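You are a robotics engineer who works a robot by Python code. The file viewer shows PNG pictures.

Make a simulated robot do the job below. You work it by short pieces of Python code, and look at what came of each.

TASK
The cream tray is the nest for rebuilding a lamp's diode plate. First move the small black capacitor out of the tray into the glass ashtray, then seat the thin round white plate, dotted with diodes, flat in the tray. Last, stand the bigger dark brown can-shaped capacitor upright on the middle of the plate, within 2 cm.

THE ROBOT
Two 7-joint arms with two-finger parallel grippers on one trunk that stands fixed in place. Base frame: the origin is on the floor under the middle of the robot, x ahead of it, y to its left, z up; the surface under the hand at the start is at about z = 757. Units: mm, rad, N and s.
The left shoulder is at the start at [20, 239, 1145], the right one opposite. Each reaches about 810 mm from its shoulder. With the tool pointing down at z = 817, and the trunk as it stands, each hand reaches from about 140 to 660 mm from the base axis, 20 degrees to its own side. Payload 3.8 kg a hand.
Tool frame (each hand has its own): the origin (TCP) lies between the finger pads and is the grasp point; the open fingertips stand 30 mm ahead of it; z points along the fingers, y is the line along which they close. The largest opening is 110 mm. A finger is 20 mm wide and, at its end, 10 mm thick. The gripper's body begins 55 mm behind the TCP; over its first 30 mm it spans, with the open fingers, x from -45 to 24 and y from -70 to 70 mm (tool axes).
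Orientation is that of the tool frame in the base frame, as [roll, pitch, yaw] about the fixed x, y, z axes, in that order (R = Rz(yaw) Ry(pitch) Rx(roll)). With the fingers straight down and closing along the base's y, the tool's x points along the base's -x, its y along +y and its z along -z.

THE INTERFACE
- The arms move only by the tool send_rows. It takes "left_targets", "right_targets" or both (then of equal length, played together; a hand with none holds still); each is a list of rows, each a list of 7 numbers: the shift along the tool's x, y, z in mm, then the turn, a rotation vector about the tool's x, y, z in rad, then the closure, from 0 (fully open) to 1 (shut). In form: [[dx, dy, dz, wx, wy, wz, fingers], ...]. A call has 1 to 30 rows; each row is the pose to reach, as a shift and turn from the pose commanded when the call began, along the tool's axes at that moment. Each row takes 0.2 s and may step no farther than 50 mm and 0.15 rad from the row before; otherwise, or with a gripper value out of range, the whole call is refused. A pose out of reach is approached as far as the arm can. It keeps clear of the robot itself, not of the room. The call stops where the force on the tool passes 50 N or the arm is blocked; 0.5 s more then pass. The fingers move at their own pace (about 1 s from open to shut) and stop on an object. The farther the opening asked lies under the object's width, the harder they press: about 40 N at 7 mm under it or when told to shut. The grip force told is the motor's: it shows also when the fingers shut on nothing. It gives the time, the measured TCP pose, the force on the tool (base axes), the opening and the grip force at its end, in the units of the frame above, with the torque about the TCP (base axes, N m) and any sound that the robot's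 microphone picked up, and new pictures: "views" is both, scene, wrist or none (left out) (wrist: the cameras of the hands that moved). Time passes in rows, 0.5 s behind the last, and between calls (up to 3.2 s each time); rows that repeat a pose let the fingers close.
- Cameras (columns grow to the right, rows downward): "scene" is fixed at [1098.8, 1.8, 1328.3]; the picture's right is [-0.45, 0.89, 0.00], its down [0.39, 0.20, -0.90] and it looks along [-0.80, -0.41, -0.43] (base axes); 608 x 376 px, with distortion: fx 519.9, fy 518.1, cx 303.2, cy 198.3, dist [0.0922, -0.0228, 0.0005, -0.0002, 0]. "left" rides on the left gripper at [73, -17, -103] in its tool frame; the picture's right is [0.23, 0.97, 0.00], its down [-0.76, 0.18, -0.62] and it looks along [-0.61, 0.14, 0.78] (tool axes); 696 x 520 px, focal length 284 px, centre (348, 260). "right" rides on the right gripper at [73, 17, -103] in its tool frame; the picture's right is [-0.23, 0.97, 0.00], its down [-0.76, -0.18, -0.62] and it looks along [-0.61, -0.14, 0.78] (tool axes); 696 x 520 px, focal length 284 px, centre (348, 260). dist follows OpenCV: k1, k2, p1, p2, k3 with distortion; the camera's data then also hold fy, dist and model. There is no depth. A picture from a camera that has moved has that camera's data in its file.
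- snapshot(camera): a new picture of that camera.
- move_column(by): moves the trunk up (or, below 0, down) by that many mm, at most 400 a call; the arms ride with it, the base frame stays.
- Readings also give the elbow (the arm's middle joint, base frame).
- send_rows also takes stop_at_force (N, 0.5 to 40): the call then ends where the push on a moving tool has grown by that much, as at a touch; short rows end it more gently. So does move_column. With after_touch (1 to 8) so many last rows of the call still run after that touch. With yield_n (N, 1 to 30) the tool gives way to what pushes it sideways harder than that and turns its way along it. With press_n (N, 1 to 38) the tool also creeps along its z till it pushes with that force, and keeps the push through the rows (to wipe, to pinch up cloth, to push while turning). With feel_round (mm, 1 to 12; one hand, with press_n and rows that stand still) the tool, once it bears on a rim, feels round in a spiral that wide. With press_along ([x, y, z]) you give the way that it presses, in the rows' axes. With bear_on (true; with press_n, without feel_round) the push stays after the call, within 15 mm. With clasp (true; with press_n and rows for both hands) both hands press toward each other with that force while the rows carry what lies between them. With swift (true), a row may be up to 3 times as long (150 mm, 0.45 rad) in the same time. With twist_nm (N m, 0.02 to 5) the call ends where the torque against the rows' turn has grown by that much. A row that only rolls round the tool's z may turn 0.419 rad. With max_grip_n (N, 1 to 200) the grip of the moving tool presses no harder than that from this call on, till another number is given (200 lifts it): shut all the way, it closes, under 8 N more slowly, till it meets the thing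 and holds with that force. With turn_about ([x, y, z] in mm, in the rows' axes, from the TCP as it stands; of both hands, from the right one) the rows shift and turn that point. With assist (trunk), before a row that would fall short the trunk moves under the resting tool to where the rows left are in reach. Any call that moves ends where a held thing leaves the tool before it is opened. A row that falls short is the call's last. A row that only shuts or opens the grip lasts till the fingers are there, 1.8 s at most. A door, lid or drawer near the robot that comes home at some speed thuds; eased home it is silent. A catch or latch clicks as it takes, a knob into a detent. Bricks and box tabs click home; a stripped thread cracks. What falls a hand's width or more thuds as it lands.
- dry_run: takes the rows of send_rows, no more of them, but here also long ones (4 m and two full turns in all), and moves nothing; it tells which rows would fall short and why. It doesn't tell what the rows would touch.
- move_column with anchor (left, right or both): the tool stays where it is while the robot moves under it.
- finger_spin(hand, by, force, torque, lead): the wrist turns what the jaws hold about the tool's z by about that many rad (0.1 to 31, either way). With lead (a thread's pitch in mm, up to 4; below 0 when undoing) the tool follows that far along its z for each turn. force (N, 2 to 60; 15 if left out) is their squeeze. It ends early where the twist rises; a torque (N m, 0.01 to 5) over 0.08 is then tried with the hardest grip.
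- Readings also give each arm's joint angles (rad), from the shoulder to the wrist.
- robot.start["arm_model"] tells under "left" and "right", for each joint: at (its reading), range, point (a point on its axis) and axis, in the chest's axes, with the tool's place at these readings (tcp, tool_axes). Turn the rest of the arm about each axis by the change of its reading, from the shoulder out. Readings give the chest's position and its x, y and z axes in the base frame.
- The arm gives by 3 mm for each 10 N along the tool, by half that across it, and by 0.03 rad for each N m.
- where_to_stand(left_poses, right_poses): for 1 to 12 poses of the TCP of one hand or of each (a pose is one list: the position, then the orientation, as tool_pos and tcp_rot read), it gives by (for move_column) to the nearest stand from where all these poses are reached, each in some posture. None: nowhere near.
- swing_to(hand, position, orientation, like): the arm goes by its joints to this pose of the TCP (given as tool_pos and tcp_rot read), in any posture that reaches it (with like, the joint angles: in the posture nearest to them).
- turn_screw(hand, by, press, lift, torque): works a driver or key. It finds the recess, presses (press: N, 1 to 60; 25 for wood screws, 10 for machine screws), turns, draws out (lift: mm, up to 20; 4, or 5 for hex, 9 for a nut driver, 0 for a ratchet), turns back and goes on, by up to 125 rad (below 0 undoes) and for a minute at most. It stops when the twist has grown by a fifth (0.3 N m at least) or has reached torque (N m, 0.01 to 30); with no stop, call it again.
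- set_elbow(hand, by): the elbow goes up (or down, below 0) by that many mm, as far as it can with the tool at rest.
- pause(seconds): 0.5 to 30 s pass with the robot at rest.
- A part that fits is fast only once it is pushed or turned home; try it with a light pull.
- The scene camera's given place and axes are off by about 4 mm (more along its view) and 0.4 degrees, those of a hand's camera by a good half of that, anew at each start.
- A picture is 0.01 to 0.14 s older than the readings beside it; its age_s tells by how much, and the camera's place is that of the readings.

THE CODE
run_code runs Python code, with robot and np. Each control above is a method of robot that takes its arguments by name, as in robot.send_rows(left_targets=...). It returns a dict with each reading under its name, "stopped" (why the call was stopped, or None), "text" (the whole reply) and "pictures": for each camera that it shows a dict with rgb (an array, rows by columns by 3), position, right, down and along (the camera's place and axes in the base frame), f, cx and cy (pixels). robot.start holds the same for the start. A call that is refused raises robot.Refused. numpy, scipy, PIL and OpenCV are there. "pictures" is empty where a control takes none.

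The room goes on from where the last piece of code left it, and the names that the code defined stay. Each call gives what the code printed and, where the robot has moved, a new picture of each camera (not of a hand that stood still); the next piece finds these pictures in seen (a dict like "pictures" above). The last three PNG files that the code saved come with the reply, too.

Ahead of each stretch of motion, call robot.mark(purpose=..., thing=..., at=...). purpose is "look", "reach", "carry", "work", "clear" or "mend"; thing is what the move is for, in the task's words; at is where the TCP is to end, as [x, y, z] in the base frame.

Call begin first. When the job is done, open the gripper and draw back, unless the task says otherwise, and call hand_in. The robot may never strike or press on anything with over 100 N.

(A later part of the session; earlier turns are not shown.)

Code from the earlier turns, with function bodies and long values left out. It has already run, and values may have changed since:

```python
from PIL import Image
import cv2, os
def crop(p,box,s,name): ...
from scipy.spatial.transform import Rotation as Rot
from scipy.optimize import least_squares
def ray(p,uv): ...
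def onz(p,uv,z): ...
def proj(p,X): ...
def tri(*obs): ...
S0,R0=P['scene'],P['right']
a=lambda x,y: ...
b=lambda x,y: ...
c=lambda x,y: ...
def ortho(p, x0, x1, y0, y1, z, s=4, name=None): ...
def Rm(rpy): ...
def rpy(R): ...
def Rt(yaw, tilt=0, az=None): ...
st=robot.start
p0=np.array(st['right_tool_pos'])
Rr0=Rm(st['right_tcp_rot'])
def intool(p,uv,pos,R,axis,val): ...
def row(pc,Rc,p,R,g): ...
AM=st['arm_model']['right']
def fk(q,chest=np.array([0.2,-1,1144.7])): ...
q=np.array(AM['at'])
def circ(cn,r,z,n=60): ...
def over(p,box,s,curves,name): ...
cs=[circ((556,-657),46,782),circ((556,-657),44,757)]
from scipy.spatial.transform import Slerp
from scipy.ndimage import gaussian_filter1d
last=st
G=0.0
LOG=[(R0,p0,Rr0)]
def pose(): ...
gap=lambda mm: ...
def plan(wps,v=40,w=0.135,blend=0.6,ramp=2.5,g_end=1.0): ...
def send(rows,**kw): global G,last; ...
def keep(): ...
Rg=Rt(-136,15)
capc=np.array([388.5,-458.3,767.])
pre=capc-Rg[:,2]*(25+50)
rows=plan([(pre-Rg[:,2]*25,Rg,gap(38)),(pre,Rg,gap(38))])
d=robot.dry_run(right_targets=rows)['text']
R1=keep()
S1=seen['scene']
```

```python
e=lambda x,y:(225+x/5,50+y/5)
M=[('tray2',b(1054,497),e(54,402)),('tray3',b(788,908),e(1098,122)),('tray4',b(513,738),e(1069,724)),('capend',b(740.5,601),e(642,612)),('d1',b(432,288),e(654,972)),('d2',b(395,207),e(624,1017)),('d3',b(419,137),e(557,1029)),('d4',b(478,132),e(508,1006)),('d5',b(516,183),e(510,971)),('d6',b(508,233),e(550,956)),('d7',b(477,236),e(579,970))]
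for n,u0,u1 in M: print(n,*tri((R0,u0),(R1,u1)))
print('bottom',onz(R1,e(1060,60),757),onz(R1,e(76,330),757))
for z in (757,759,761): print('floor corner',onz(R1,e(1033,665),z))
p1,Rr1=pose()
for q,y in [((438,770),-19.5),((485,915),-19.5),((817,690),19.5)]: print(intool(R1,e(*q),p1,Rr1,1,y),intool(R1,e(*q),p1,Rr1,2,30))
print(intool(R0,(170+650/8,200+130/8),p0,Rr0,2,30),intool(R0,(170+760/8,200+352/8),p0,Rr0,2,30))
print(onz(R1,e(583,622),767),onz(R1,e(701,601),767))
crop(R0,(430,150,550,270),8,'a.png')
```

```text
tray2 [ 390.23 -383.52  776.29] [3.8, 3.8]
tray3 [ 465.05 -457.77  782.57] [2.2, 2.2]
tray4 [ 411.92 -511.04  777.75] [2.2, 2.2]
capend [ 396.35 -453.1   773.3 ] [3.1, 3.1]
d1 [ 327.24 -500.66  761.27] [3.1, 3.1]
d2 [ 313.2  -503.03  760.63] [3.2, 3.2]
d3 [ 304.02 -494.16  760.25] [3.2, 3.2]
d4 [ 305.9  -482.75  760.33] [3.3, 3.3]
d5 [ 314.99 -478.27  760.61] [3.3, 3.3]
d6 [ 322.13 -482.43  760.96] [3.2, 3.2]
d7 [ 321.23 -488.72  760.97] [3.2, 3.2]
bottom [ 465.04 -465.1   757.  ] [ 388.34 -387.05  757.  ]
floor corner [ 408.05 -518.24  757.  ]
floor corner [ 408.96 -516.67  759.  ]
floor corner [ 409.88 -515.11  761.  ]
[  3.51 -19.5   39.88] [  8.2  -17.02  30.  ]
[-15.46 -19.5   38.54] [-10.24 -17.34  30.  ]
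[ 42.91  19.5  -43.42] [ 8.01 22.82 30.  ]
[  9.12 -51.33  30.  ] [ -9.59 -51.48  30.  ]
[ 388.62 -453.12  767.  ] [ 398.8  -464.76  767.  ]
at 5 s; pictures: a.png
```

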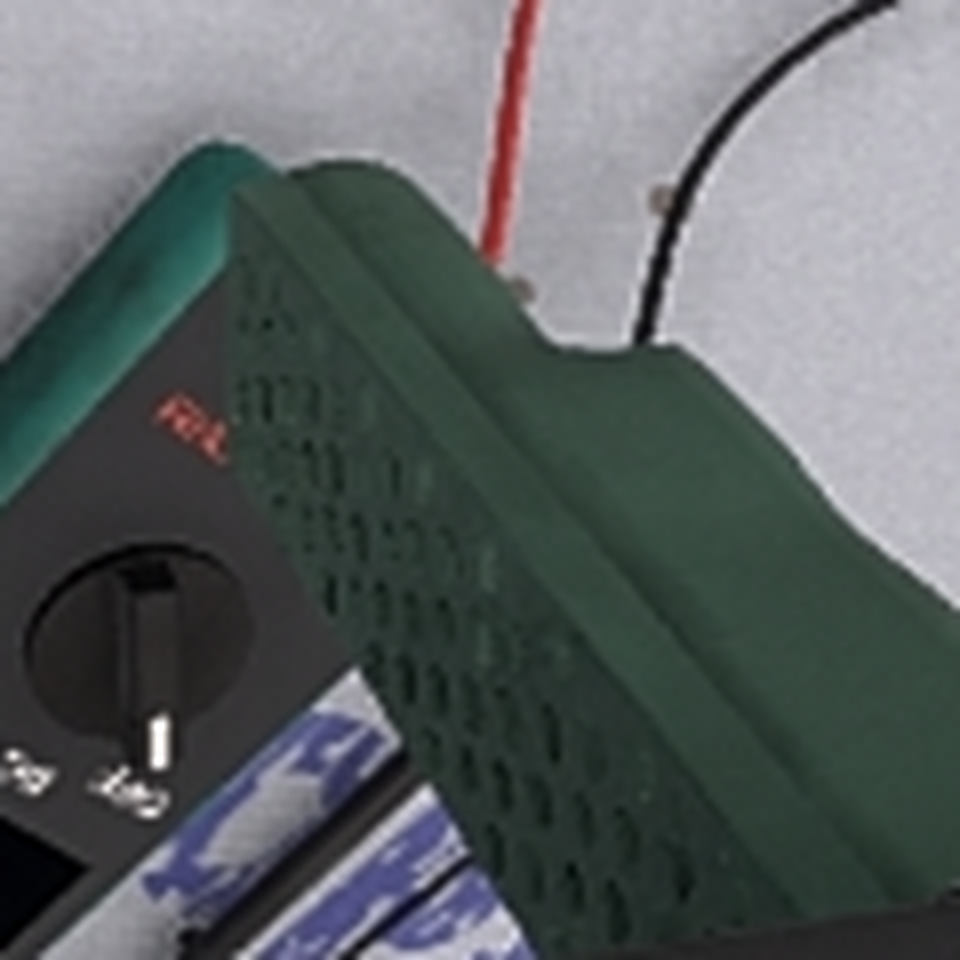

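```python
def corr(i,x):
    p,pos,R=LOG[i]
    dR=R@Rot.from_rotvec(x[3:6]).as_matrix()@R.T
    q=dict(p);q['position']=p['position']+R@x[:3]
    for k in ('right','down','along'):q[k]=dR@p[k]
    return q
def corrS(p,x):
    dR=Rot.from_rotvec(x[9:12]).as_matrix();q=dict(p);q['position']=p['position']+x[6:9]
    for k in ('right','down','along'):q[k]=dR@p[k]
    return q
def blob(p,uv,r=5):
    g=p['rgb'].astype(float)[...,2];u,v=int(uv[0]),int(uv[1])
    v0=max(v-r,0);W=g[v0:v+r+1,u-r:u+r+1];w=np.clip(np.percentile(W,75)-W-15,0,None)
    yy,xx=np.mgrid[v0:v+r+1,u-r:u+r+1];return ((w*xx).sum()/w.sum()+.5,(w*yy).sum()/w.sum()+.5)
OBS={n:{0:u0,1:u1} for n,u0,u1 in M}
OBS['tray2']['s']=a(888,505);OBS['tray3']['s']=a(418,602);OBS['tray4']['s']=a(358,427);OBS['capend']['s']=a(609,464);OBS['d1']['s']=a(592,315)
sp=onz(R1,(143.5,92),757)
OBS['sp1']={0:blob(R0,proj(R0,sp)[0],6),1:blob(R1,(143.5,91),10)}
sp=np.array([720-383/1.8,-200-499/1.8,757]);OBS['sp2']={0:blob(R0,proj(R0,sp)[0],6),'s':a(238,740)}
OBS['sp3']={0:b(429,502),'s':a(458,377)}
TIPS=[(0,(170+650/8,200+130/8),1,-55),(0,(170+760/8,200+352/8),-1,-55),(0,(430+230/8,150+188/8),1,55),(0,(430+226/8,150+440/8),-1,55),(1,e(438,770),1,-19.55),(1,e(485,915),-1,-19.55),(1,e(817,690),1,19.55)]
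ZP={'sp1':0,'sp2':0,'sp3':0};ZT=(757,2)
def ba():
    global X,PT
    names=list(OBS)
    cam=lambda k,x:corrS(S0,x) if k=='s' else corr(k,x)
    x0=np.r_[np.zeros(12),9.3,30,757,np.concatenate([tri(*[(cam(k,np.zeros(12)),u) for k,u in OBS[n].items()])[0] for n in names])]
    def f(x):
        C={k:cam(k,x) for k in ['s',*range(len(LOG))]}
        r=[x[:3]/2.5,x[3:6]/.004,x[6:9]/5,x[9:12]/.007,[(x[12]-9.5)/1,(x[13]-30)/.7,(x[14]-ZT[0])/ZT[1]]]
        for j,n in enumerate(names):
            Xp=x[15+3*j:18+3*j]
            for k,u in OBS[n].items(): r.append((proj(C[k],Xp)[0]-u)/.7)
            if n in ZP:r.append([(Xp[2]-x[14]-ZP[n])/.2])
        for i,u,sx,y in TIPS:
            r.append((proj(C[i],LOG[i][1]+LOG[i][2]@np.array([sx*x[12],y,x[13]]))[0]-u)/.7)
        return np.concatenate(r)
    s=least_squares(f,x0,x_scale='jac',loss='soft_l1');X=s.x
    PT={n:X[15+3*j:18+3*j] for j,n in enumerate(names)}
    print('rms',np.sqrt(np.mean(s.fun**2)),X[:3],np.degrees(X[3:6]),X[6:9],np.degrees(X[9:12]),X[12:15])
    for n in PT:print(n,PT[n])
ba()
C0,C1,CS=corr(0,X),corr(1,X),corrS(S0,X)
print('bottom',onz(C1,e(1060,60),X[14]),onz(C1,e(76,330),X[14]))
for z in (757,759,761): print('floor corner',onz(C1,e(1033,665),z))
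for q in [(675,512),(757,570),(724,632),(641,575)]: print('small',onz(C0,b(*q),PT['capend'][2]))
print(tri((CS,a(788,345)),(C0,b(740,259))),tri((CS,a(298,202)),(C0,b(135,527))))
```

```text
rms 1.1485590098356366 [ 1.41 -1.65 -1.42] [0.34 0.05 0.01] [-2.37 -1.83 -0.73] [-0.24 -0.09 -0.16] [  9.17  30.09 758.54]
tray2 [ 388.6  -383.85  774.98]
tray3 [ 464.76 -460.65  775.57]
tray4 [ 409.96 -514.34  773.6 ]
capend [ 394.32 -454.64  770.24]
d1 [ 324.19 -502.58  759.22]
d2 [ 309.99 -504.94  758.56]
d3 [ 300.81 -495.8   758.41]
d4 [ 302.76 -484.22  758.54]
d5 [ 311.94 -479.72  758.71]
d6 [ 319.12 -483.99  758.93]
d7 [ 318.17 -490.41  758.89]
sp1 [ 373.15 -337.13  758.58]
sp2 [ 505.27 -481.49  758.52]
sp3 [ 360.97 -518.84  758.53]
bottom [ 464.53 -461.54  758.54] [ 387.98 -383.73  758.54]
floor corner [ 407.04 -515.46  757.  ]
floor corner [ 407.97 -513.91  759.  ]
floor corner [ 408.89 -512.36  761.  ]
small [ 373.63 -463.77  770.24]
small [ 388.85 -449.18  770.24]
small [ 399.64 -459.82  770.24]
small [ 383.95 -474.8   770.24]
(array([ 333.78, -438.62,  774.08]), [0.6, 0.6]) (array([ 348.43, -573.22,  787.99]), [0.7, 0.7])
at 5 s; pictures: none, as the robot has not moved
```

```python
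capc=np.array([386.8,-461.8,768.5]);gp=capc-Rg[:,2]*26.3
rows=plan([(gp,Rg,gap(32))],v=16,ramp=2)
rows.append(rows[-1][:6]+[gap(32)])
rows.append(rows[-1][:6]+[1.0])
robot.mark(purpose='reach',thing='small black capacitor',at=[float(x) for x in gp])
send(rows,max_grip_n=15)
```

```text
7 rows; t: 7.8 | right_tool_pos: [392.5, -458.4, 794.3] | right_tcp_rot: [3.137, 0.265, 0.765] | right_force: [0.1, -0.2, 0.1] | right_mean force: [0.21, 0.0, 0.12] | right_moment: [-0.02, 0.0, -0.01] | right_finger_gap: 15.0 | right_gripper_force: 11.9 | right_joint angles: [0.738, 1.091, -0.956, 1.592, -2.023, 1.677, -0.353] | right_elbow: [147.9, -512.2, 1029.5] | right joints allow a turn about the tool's z of: [3.491, -2.618] | trunk travel left (down, up): [-241.0, 329.0] | chest position: [0.1, -1.0, 1144.5]
at 8 s; pictures: scene, right
```

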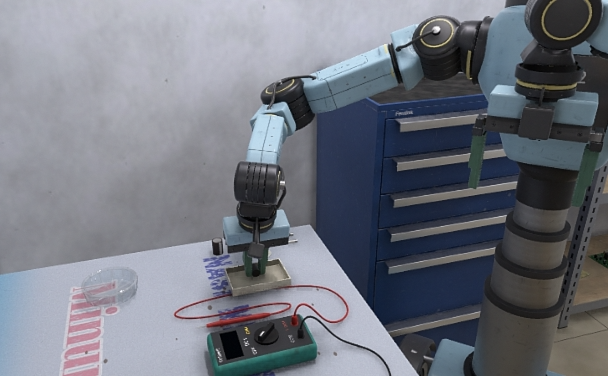

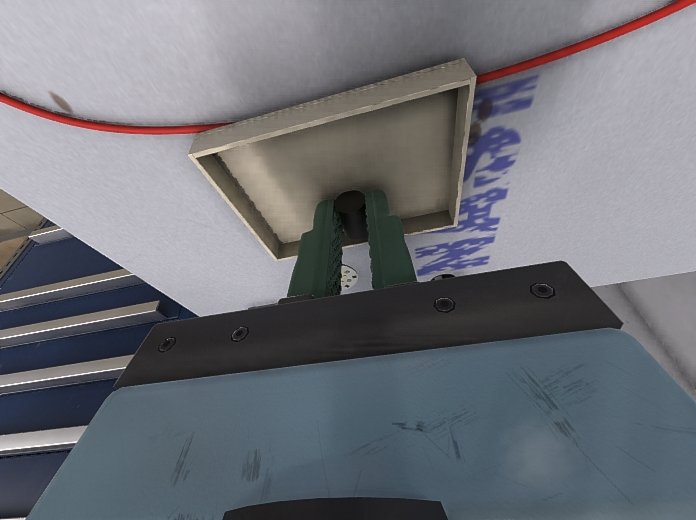

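```python
R2=keep();crop(R2,(180,50,490,300),4,'c.png')
C0=corr(0,X)
cs=[circ((549,-661),46.5,782),circ((549,-661),41,758.5)]
over(CS,(60,245,170,325),9,cs,'a.png');over(C0,(170,200,290,320),8,cs,'b.png')
pc,Rc=pose()
for yaw in (-38,-55):
 for t in (22,25,28,31):
    Ra=Rt(yaw,t,-38);tp=np.array([544,-657,772.])-Ra[:,2]*26.3
    print(yaw,t,tp,np.linalg.norm(tp-190*Ra[:,2]-[20,-240,1145]),robot.dry_run(right_targets=[row(pc,Rc,pc+[0,0,60],Rc,1),row(pc,Rc,tp+[0,0,55],Ra,1),row(pc,Rc,tp-[0,0,5],Ra,1)])['text'])
```

```text
-38 22 [ 536.24 -650.93  796.38] 613.391988476267 every row is in reach
-38 25 [ 535.24 -650.16  795.84] 604.7394421237971 every row is in reach
-38 28 [ 534.27 -649.4   795.22] 596.5787958908517 every row is in reach
-38 31 [ 533.33 -648.66  794.54] 588.9533112810718 every row is in reach
-55 22 [ 536.24 -650.93  796.38] 613.391988476267 every row is in reach
-55 25 [ 535.24 -650.16  795.84] 604.7394421237971 every row is in reach
-55 28 [ 534.27 -649.4   795.22] 596.5787958908517 every row is in reach
-55 31 [ 533.33 -648.66  794.54] 588.9533112810718 every row is in reach
at 8 s; pictures: scene, c.png, a.png, b.png
```

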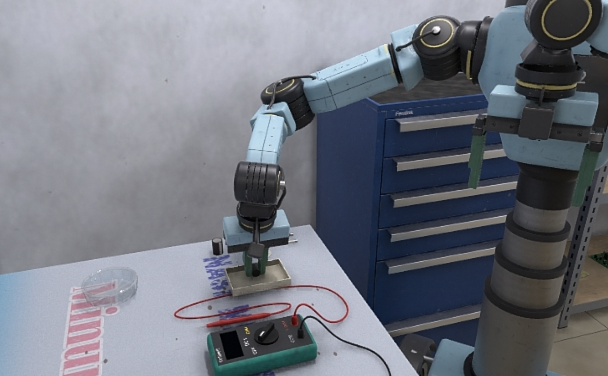

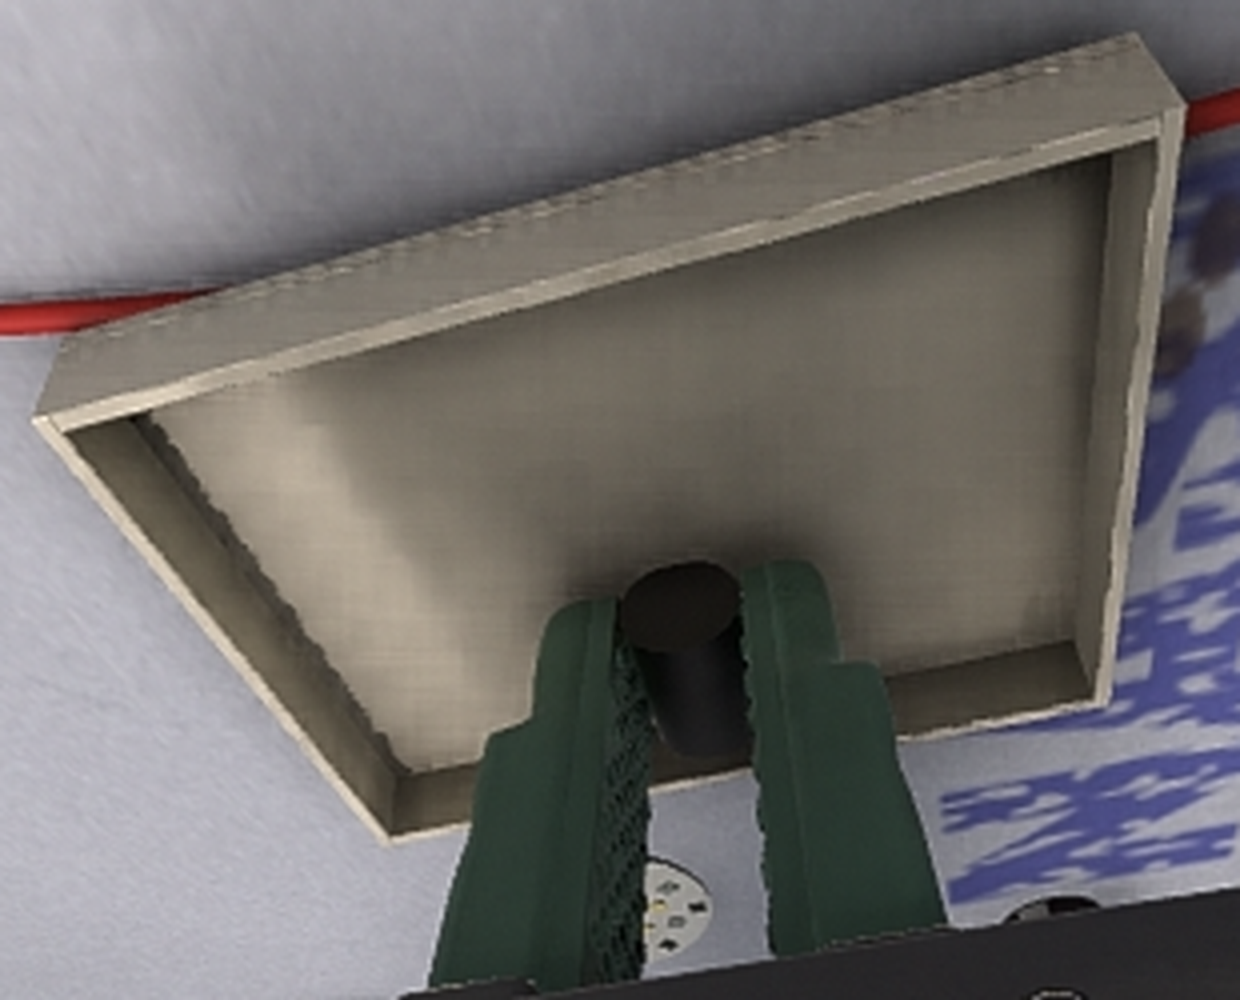

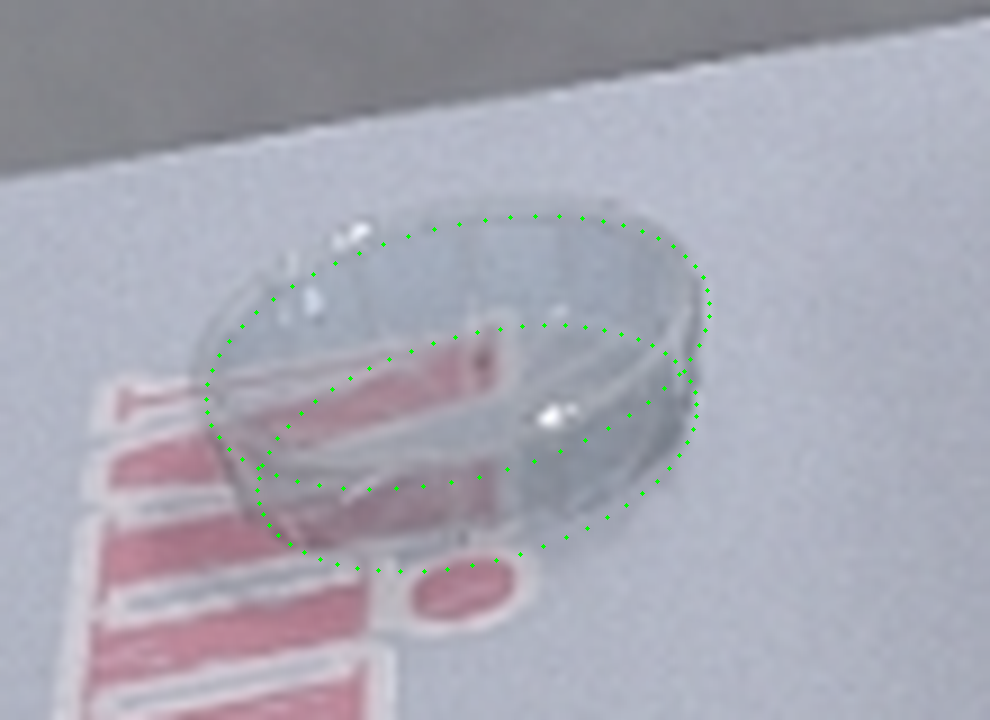

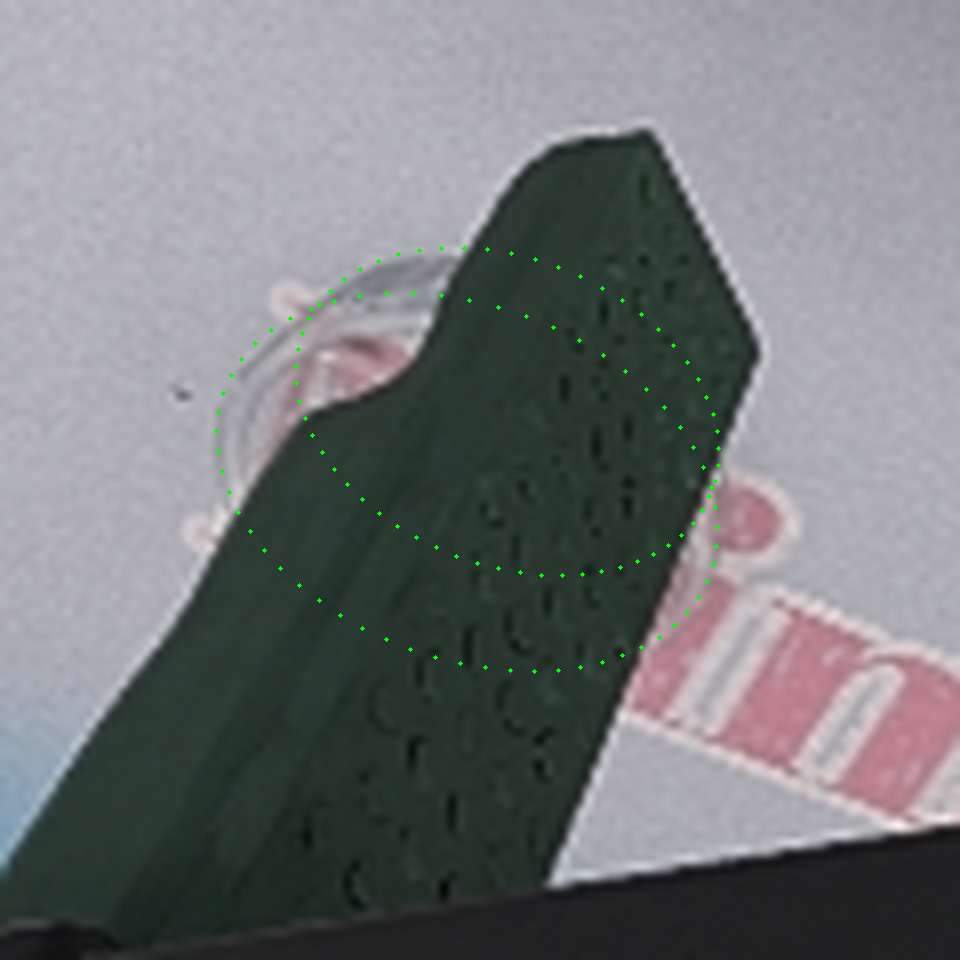

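```python
Ra=Rt(-48,26,-38);tp=np.array([547,-657,772.])-Ra[:,2]*26.3
Rmid=Slerp([0,1],Rot.from_matrix([Rc,Ra]))([0.06]).as_matrix()[0]
rows=plan([(pc+[5,3,55],Rmid,1),(tp+[-6,5,55],Ra,1),(tp+[0,0,30],Ra,1)],v=32)
d=robot.dry_run(right_targets=rows)['text'];print(len(rows),d)
if 'every row' in d:
    robot.mark(purpose='carry',thing='small black capacitor',at=[float(x) for x in tp])
    send(rows)
```

```text
16 every row is in reach
16 rows; t: 9.9 | right_tool_pos: [463.0, -545.9, 852.0] | right_tcp_rot: [3.058, 0.342, 1.534] | right_force: [0.7, -0.6, 0.8] | right_moment: [0.01, 0.01, 0.02] | right_finger_gap: 0.2 | right_gripper_force: 1.0 | right_joint angles: [0.915, 1.143, -1.007, 1.436, -2.171, 1.501, -1.293] | right_elbow: [156.0, -522.6, 1062.2] | right joints allow a turn about the tool's z of: [4.712, -1.745] | trunk travel left (down, up): [-241.0, 329.0] | chest position: [0.1, -1.1, 1144.5] | stopped in row 9 (right hand): the held thing left the tool; the commanded pose is now the measured one
at 10 s; pictures: scene, right
```

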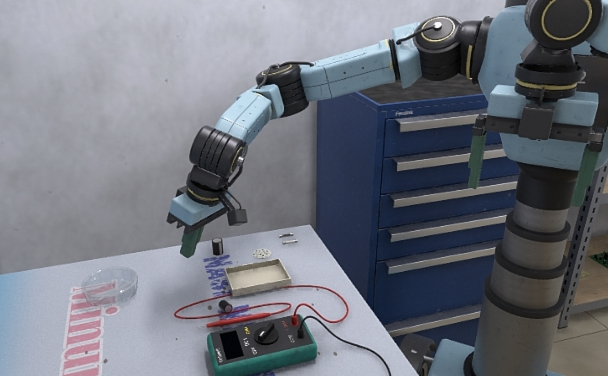

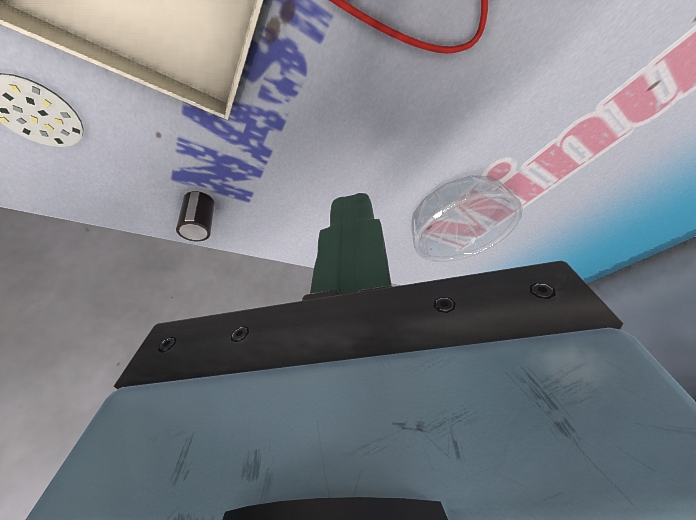

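```python
R3=keep();S3=seen['scene']
crop(S3,(165,250,315,350),8,'a.png')
S4=robot.snapshot(camera='scene')['pictures']['scene'];crop(S4,(165,250,315,350),8,'b.png')
L4=robot.snapshot(camera='left')['pictures']['left'];crop(L4,(0,0,200,220),5,'c.png')
```

```text
at 10 s; pictures: a.png, b.png, c.png
```

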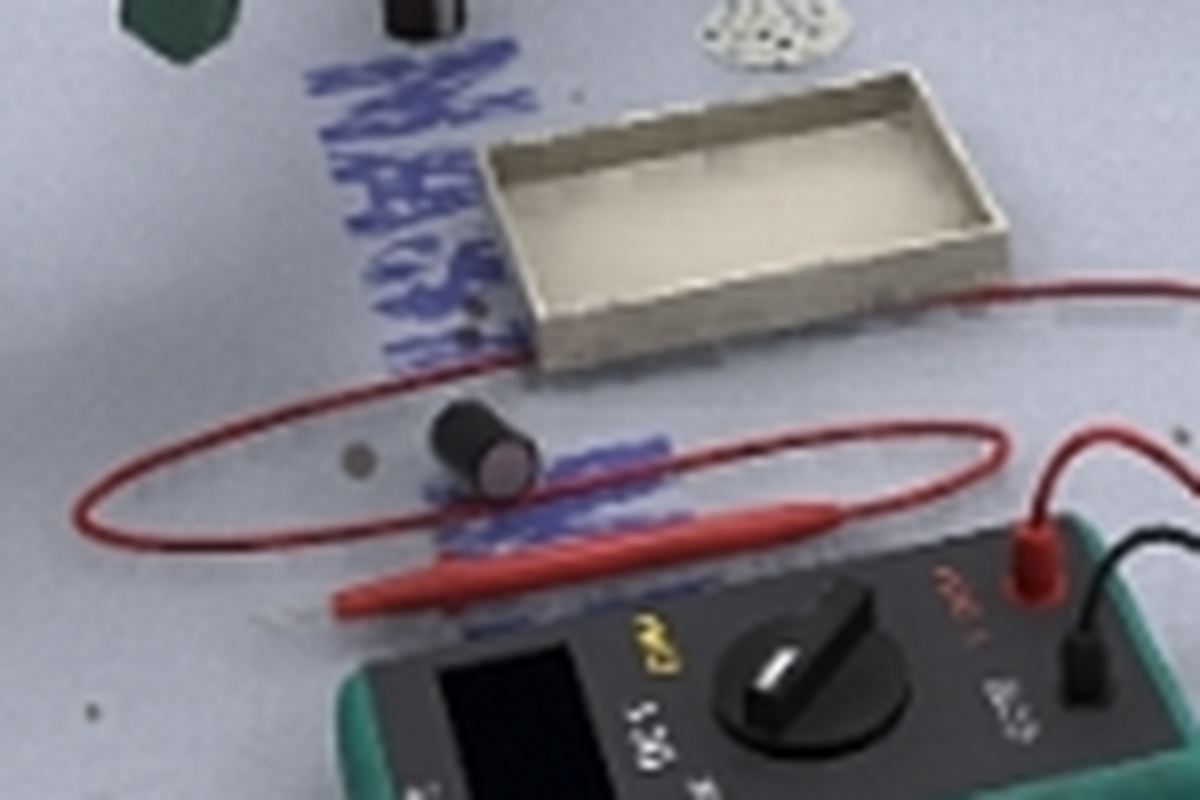

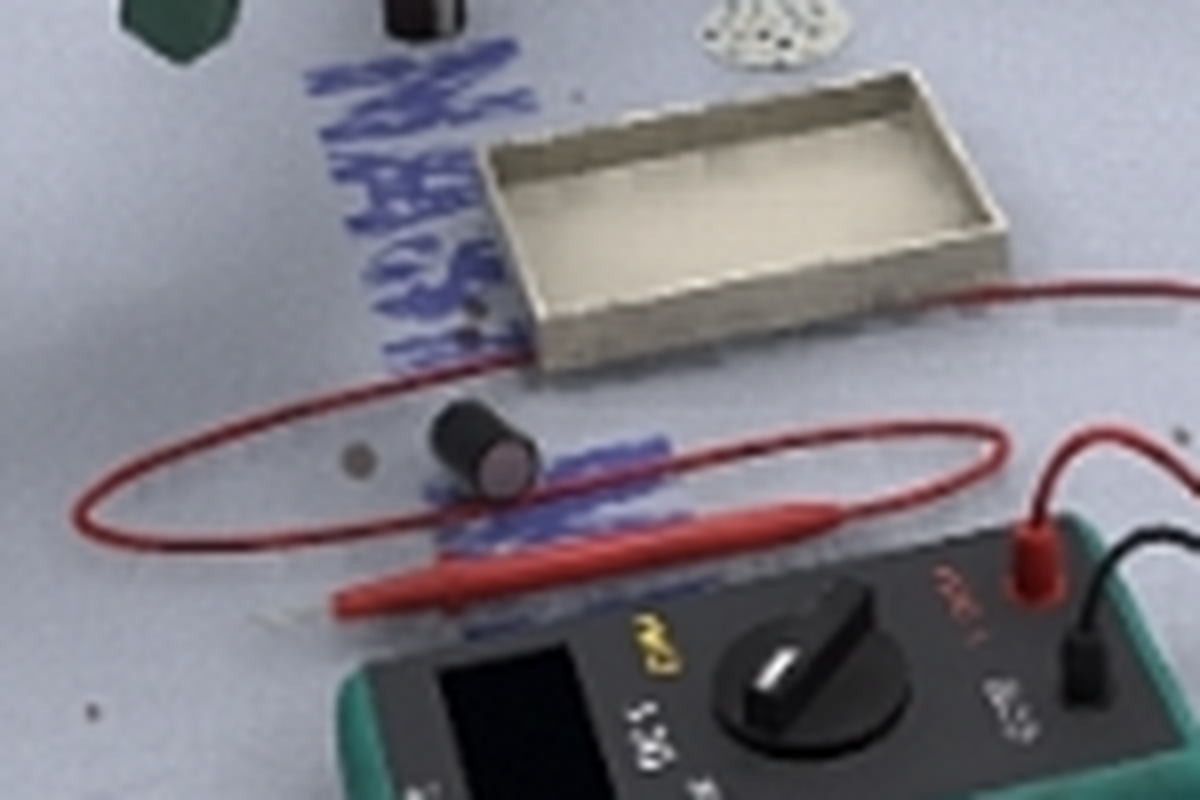

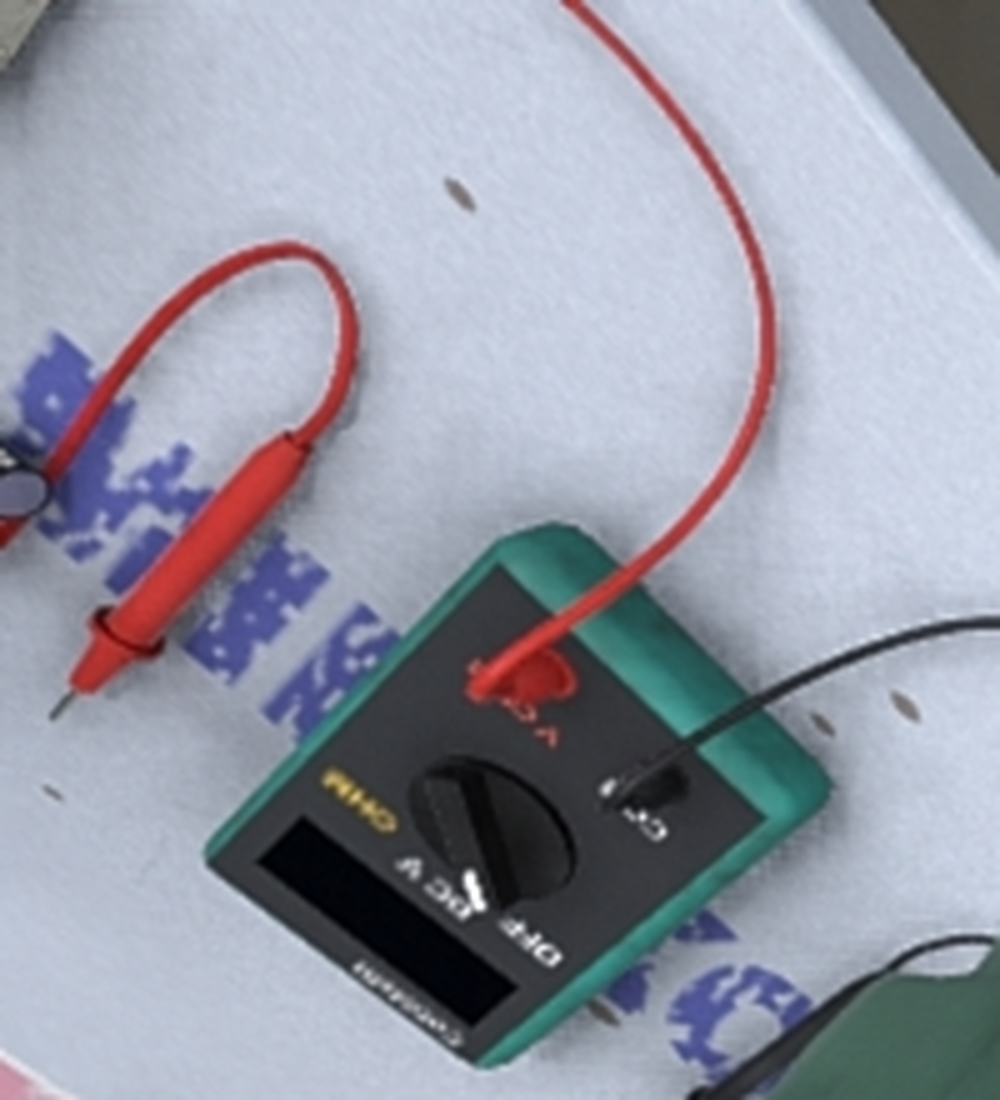

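```python
h=lambda x,y:(165+x/8,250+y/8)
for z in (765,767):
    A_,B_=onz(CS,h(505,468),z),onz(CS,h(463,433),z);print(A_,B_,(A_+B_)/2,np.linalg.norm(A_-B_),np.degrees(np.arctan2(*(A_-B_)[1::-1])))
crop(R3,(0,40,270,260),5,'a.png');crop(R3,(395,145,545,275),7,'b.png');crop(R3,(0,60,100,160),10,'c.png')
```

```text
[ 501.33 -445.66  765.  ] [ 495.1  -460.84  765.  ] [ 498.21 -453.25  765.  ] 16.401947314034768 67.70726784706126
[ 503.44 -444.08  767.  ] [ 497.24 -459.2   767.  ] [ 500.34 -451.64  767.  ] 16.34363628109887 67.70726784706082
at 10 s; pictures: a.png, b.png, c.png
```

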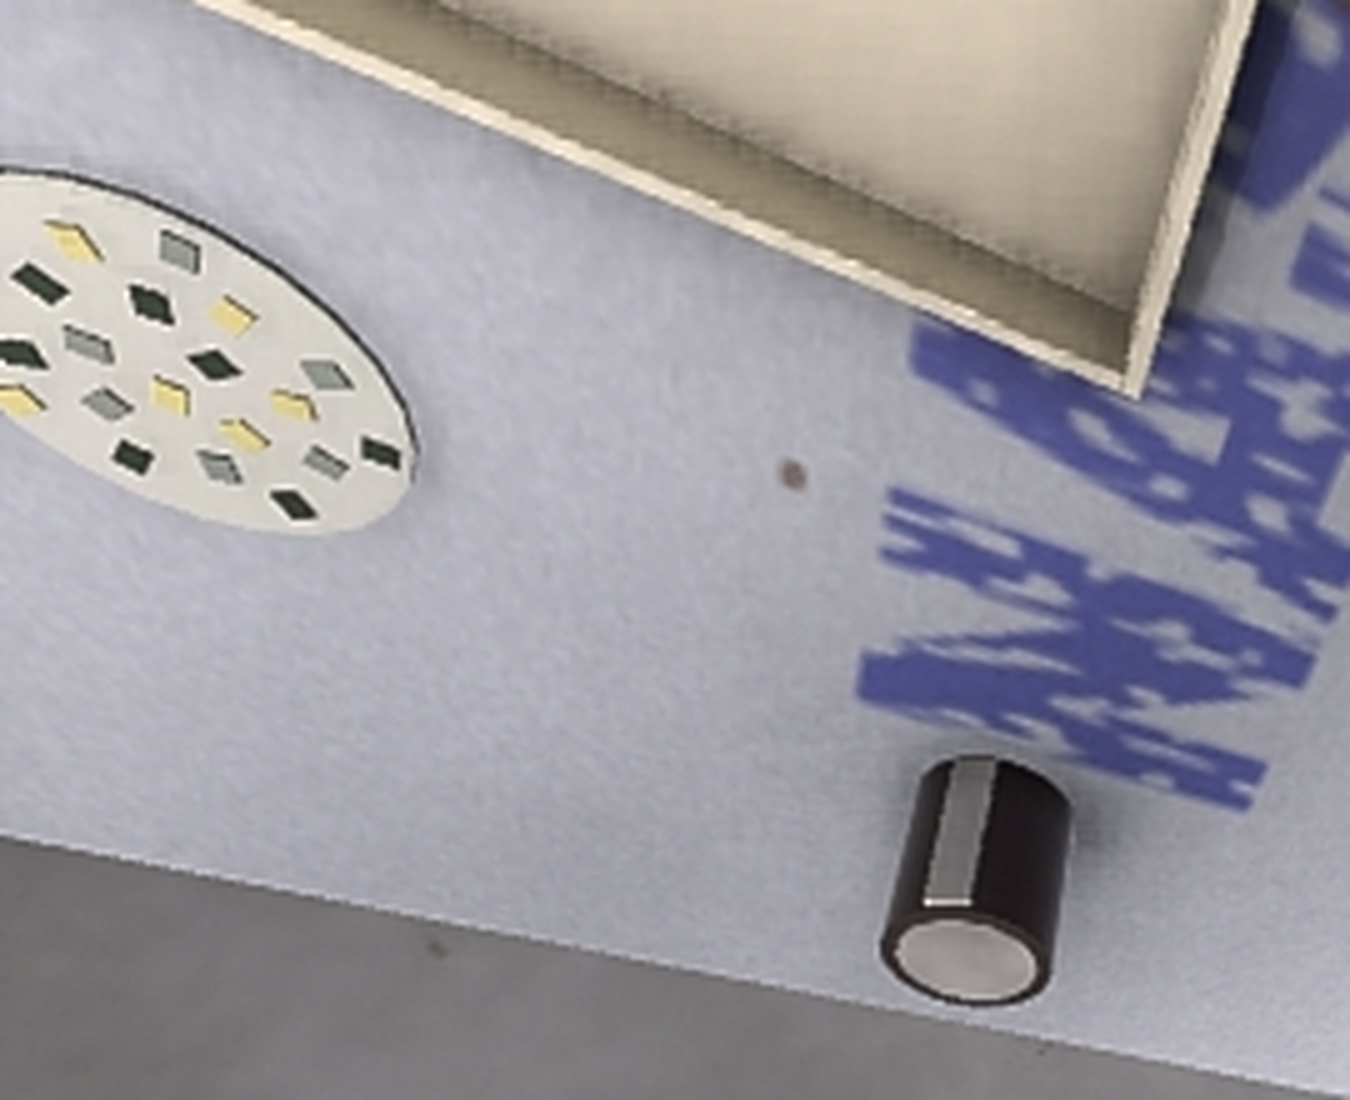

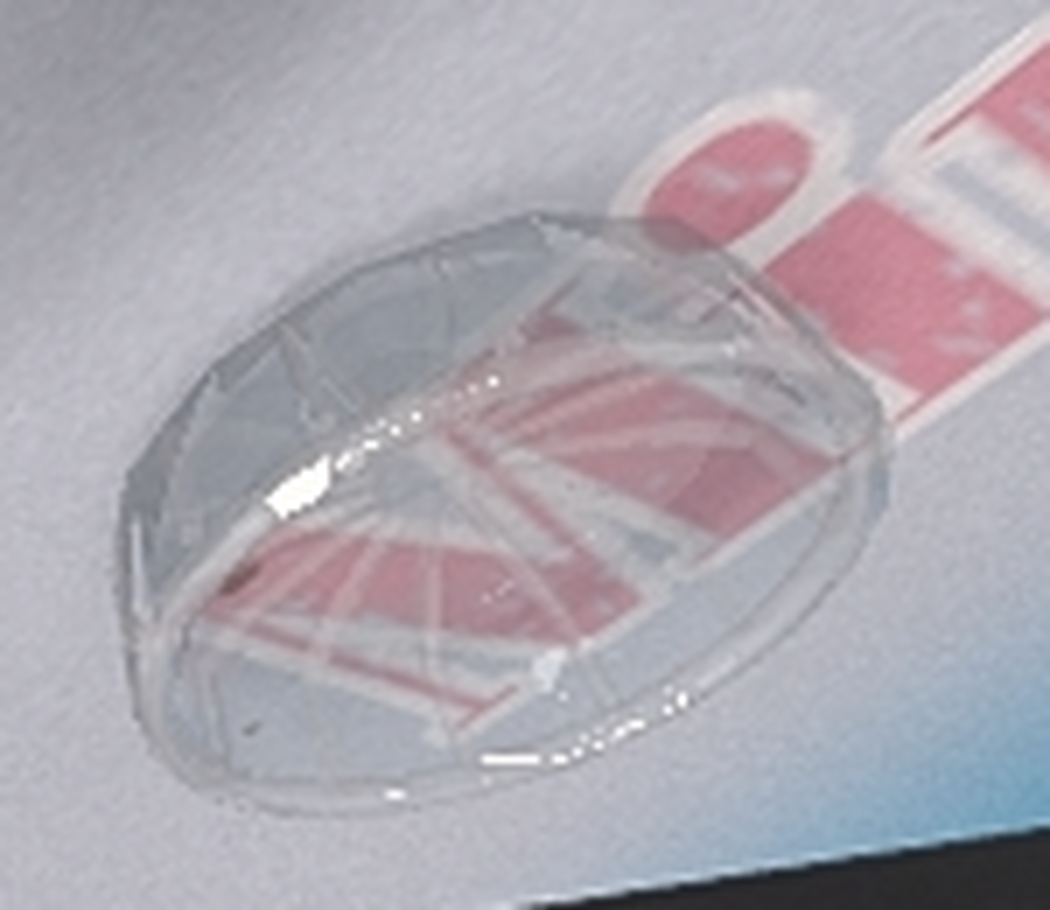

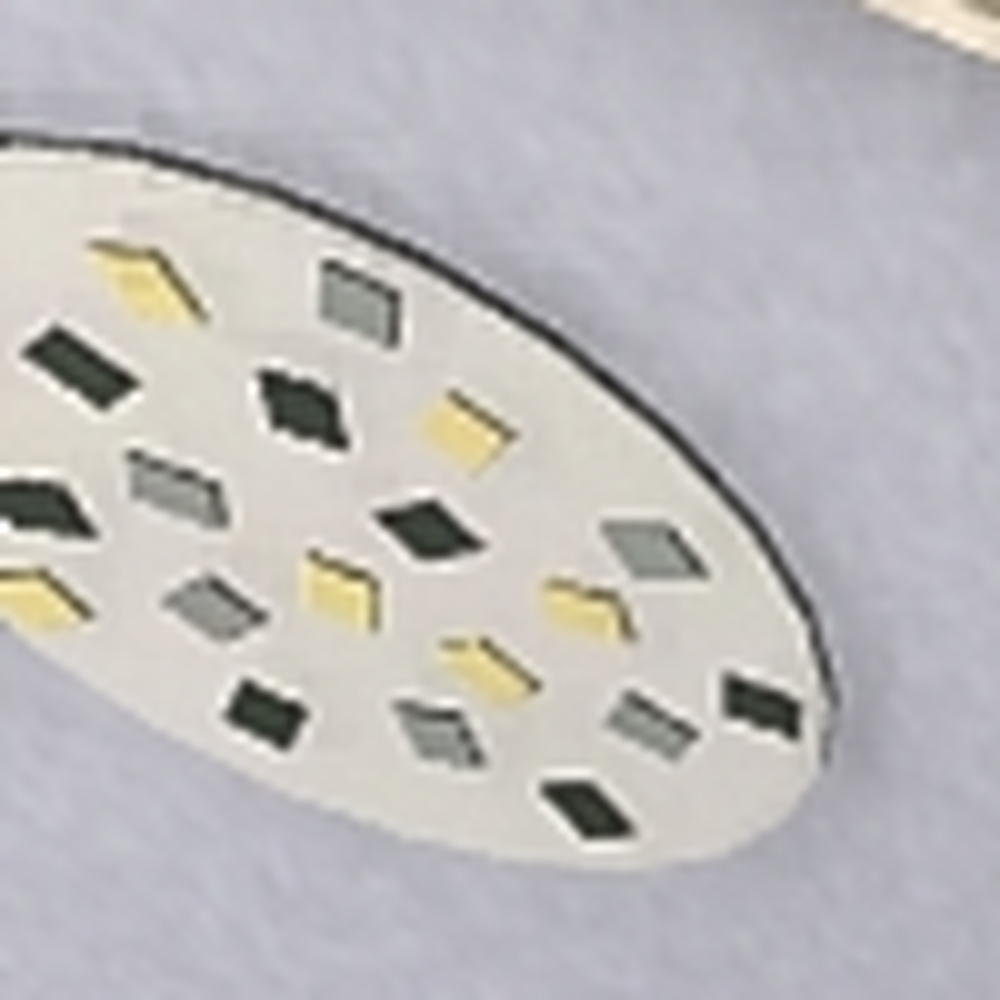

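```python
k2=lambda x,y:(180+x/4,50+y/4);k3=lambda x,y:(x/5,40+y/5);m3=lambda x,y:(x/10,60+y/10)
OBS['tray2'][2]=k2(32,417);OBS['tray3'][2]=k2(1187,103);OBS['tray4'][2]=k2(1109,707);OBS['tray4'][3]=k3(1141,401)
OBS['tray1']={0:b(740,258),2:k2(386,845),'s':a(790,344)}
OBS['bot2']={1:e(76,330),2:k2(63,335)};OBS['bot3']={1:e(1061,60),2:k2(1136,32)}
OBS['floor4']={1:e(1033,665),2:k2(1075,640)}
for n,u in [('d1',(762,706)),('d2',(588,809)),('d3',(266,714)),('d5',(80,368)),('d6',(304,408)),('d7',(429,530))]:OBS[n][3]=m3(*u)
OBS['sp3'][3]=k3(792,475);OBS['sp1'][2]=blob(R2,(61,102),16)
OBS['cantop']={'s':a(298,202),0:b(133,528),3:k3(965,956)}
TIPS+= [(2,k2(617,598),1,-7.5),(2,k2(741,570),1,7.5)]
ZT=(757,1.5)
ba()
C=[corr(i,X) for i in range(4)];CS=corrS(S0,X)
for n in OBS: print(n,{k:(proj(CS if k=='s' else C[k],PT[n])[0]-u).round(1).tolist() for k,u in OBS[n].items()})
print('cap end in tool',[intool(C[2],k2(680,606),*LOG[2][1:],0,x) for x in (8,10,12)])
cs=[circ((551,-660),46.5,786),circ((551,-660),41,757)]
over(C[3],(395,145,545,275),7,cs,'a.png');over(CS,(60,245,170,325),9,cs,'b.png')
```

```text
rms 1.7407372599046773 [ 0.04 -2.98 -5.22] [ 0.29  0.78 -0.74] [-0.73  0.66  0.7 ] [-0.1  -0.08  0.04] [  9.62  27.72 756.39]
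tray2 [ 385.99 -382.95  772.39]
tray3 [ 466.52 -461.08  773.95]
tray4 [ 410.65 -516.83  771.68]
capend [ 392.57 -455.5   768.06]
d1 [ 321.97 -505.26  756.29]
d2 [ 307.56 -507.61  756.09]
d3 [ 298.1  -498.29  756.24]
d4 [ 299.93 -486.49  756.29]
d5 [ 309.2  -481.83  756.53]
d6 [ 316.58 -486.22  756.37]
d7 [ 315.7  -492.77  756.23]
sp1 [ 368.93 -333.97  756.47]
sp2 [ 505.25 -481.15  756.37]
sp3 [ 361.11 -520.76  756.34]
tray1 [ 330.67 -440.9   769.22]
bot2 [ 384.76 -381.97  755.1 ]
bot3 [ 468.91 -447.82  785.69]
floor4 [ 408.15 -519.49  754.34]
cantop [ 347.97 -577.18  783.59]
tray2 {0: [-0.2, -0.0], 1: [0.7, -1.5], 's': [0.5, 0.7], 2: [-0.4, 1.0]}
tray3 {0: [-0.2, 1.8], 1: [2.6, -2.8], 's': [-0.3, -0.2], 2: [-2.8, 0.6]}
tray4 {0: [-0.6, 1.2], 1: [1.7, -0.8], 's': [-0.6, -0.4], 2: [-1.1, 0.1], 3: [-0.5, 0.0]}
capend {0: [-0.4, 0.2], 1: [-0.1, -0.1], 's': [0.3, -0.2]}
d1 {0: [-0.1, 0.0], 1: [0.2, -0.2], 's': [-0.1, -0.0], 3: [-0.2, 0.0]}
d2 {0: [-0.1, 0.1], 1: [-0.0, -0.0], 3: [-0.0, -0.0]}
d3 {0: [0.1, -0.0], 1: [0.0, 0.2], 3: [0.1, -0.1]}
d4 {0: [-0.0, 0.0], 1: [-0.0, -0.0]}
d5 {0: [-0.1, 0.0], 1: [0.0, 0.0], 3: [-0.0, -0.0]}
d6 {0: [-0.1, 0.0], 1: [0.2, -0.2], 3: [-0.1, 0.0]}
d7 {0: [-0.1, 0.1], 1: [0.1, -0.3], 3: [-0.1, 0.1]}
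sp1 {0: [9.1, -1.9], 1: [0.0, -1.1], 2: [0.5, 0.1]}
sp2 {0: [-0.2, 0.7], 's': [0.8, -0.4]}
sp3 {0: [0.6, 1.6], 's': [-0.1, -0.4], 3: [-0.4, 0.5]}
tray1 {0: [-1.4, 0.3], 2: [-0.5, 0.1], 's': [0.1, 0.5]}
bot2 {1: [-0.3, -1.3], 2: [0.2, 0.6]}
bot3 {1: [0.1, -3.3], 2: [-0.0, 0.6]}
floor4 {1: [3.3, -0.3], 2: [-0.9, 0.3]}
cantop {'s': [-0.4, 0.6], 0: [0.1, 0.0], 3: [-0.2, 0.2]}
cap end in tool [array([ 8.  , -0.44, 27.92]), array([10.  ,  0.  , 23.76]), array([12.  ,  0.44, 19.6 ])]
at 10 s; pictures: a.png, b.png
```

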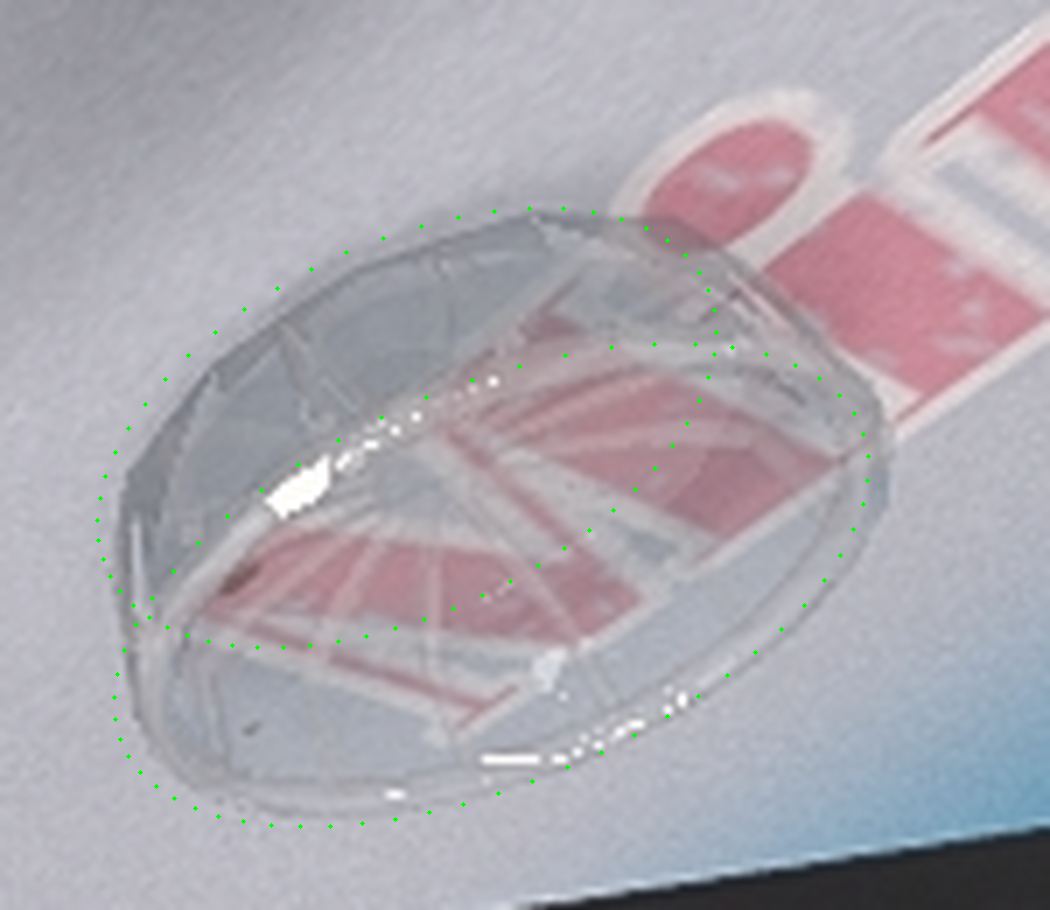

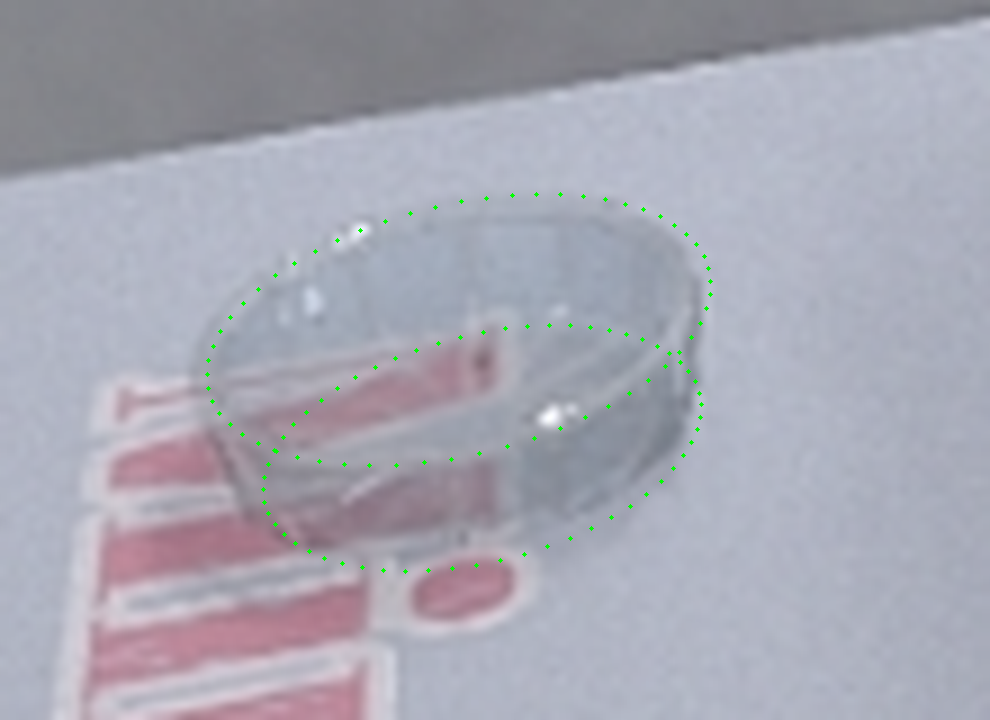

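```python
ims=[ortho(C[i],300,520,-600,-320,756.5,2.2) for i in range(4)]
Image.fromarray(np.vstack([np.hstack(ims[:2]),np.hstack(ims[2:])])).save('a.png')
A_=S0['rgb'][215:335,165:330].astype(float);B_=S4['rgb'][215:335,165:330].astype(float)
Image.fromarray(np.clip(128+2*(B_-A_),0,255).astype(np.uint8)).resize((990,720),Image.LANCZOS).save('b.png')
for p,pos,R in LOG: print(R.T@(p['position']-pos),R.T@p['along'],p.get('age_s'))
crop(R0,(400,20,500,130),8,'c.png')
```

```text
[  72.43   16.55 -104.19] [-0.61 -0.14  0.78] 0.026
[  71.98   16.73 -104.56] [-0.61 -0.14  0.78] 0.038
[  73.94   17.14 -104.12] [-0.61 -0.14  0.78] 0.028
[  72.5    17.12 -102.33] [-0.61 -0.14  0.78] 0.039
at 10 s; pictures: a.png, b.png, c.png
```

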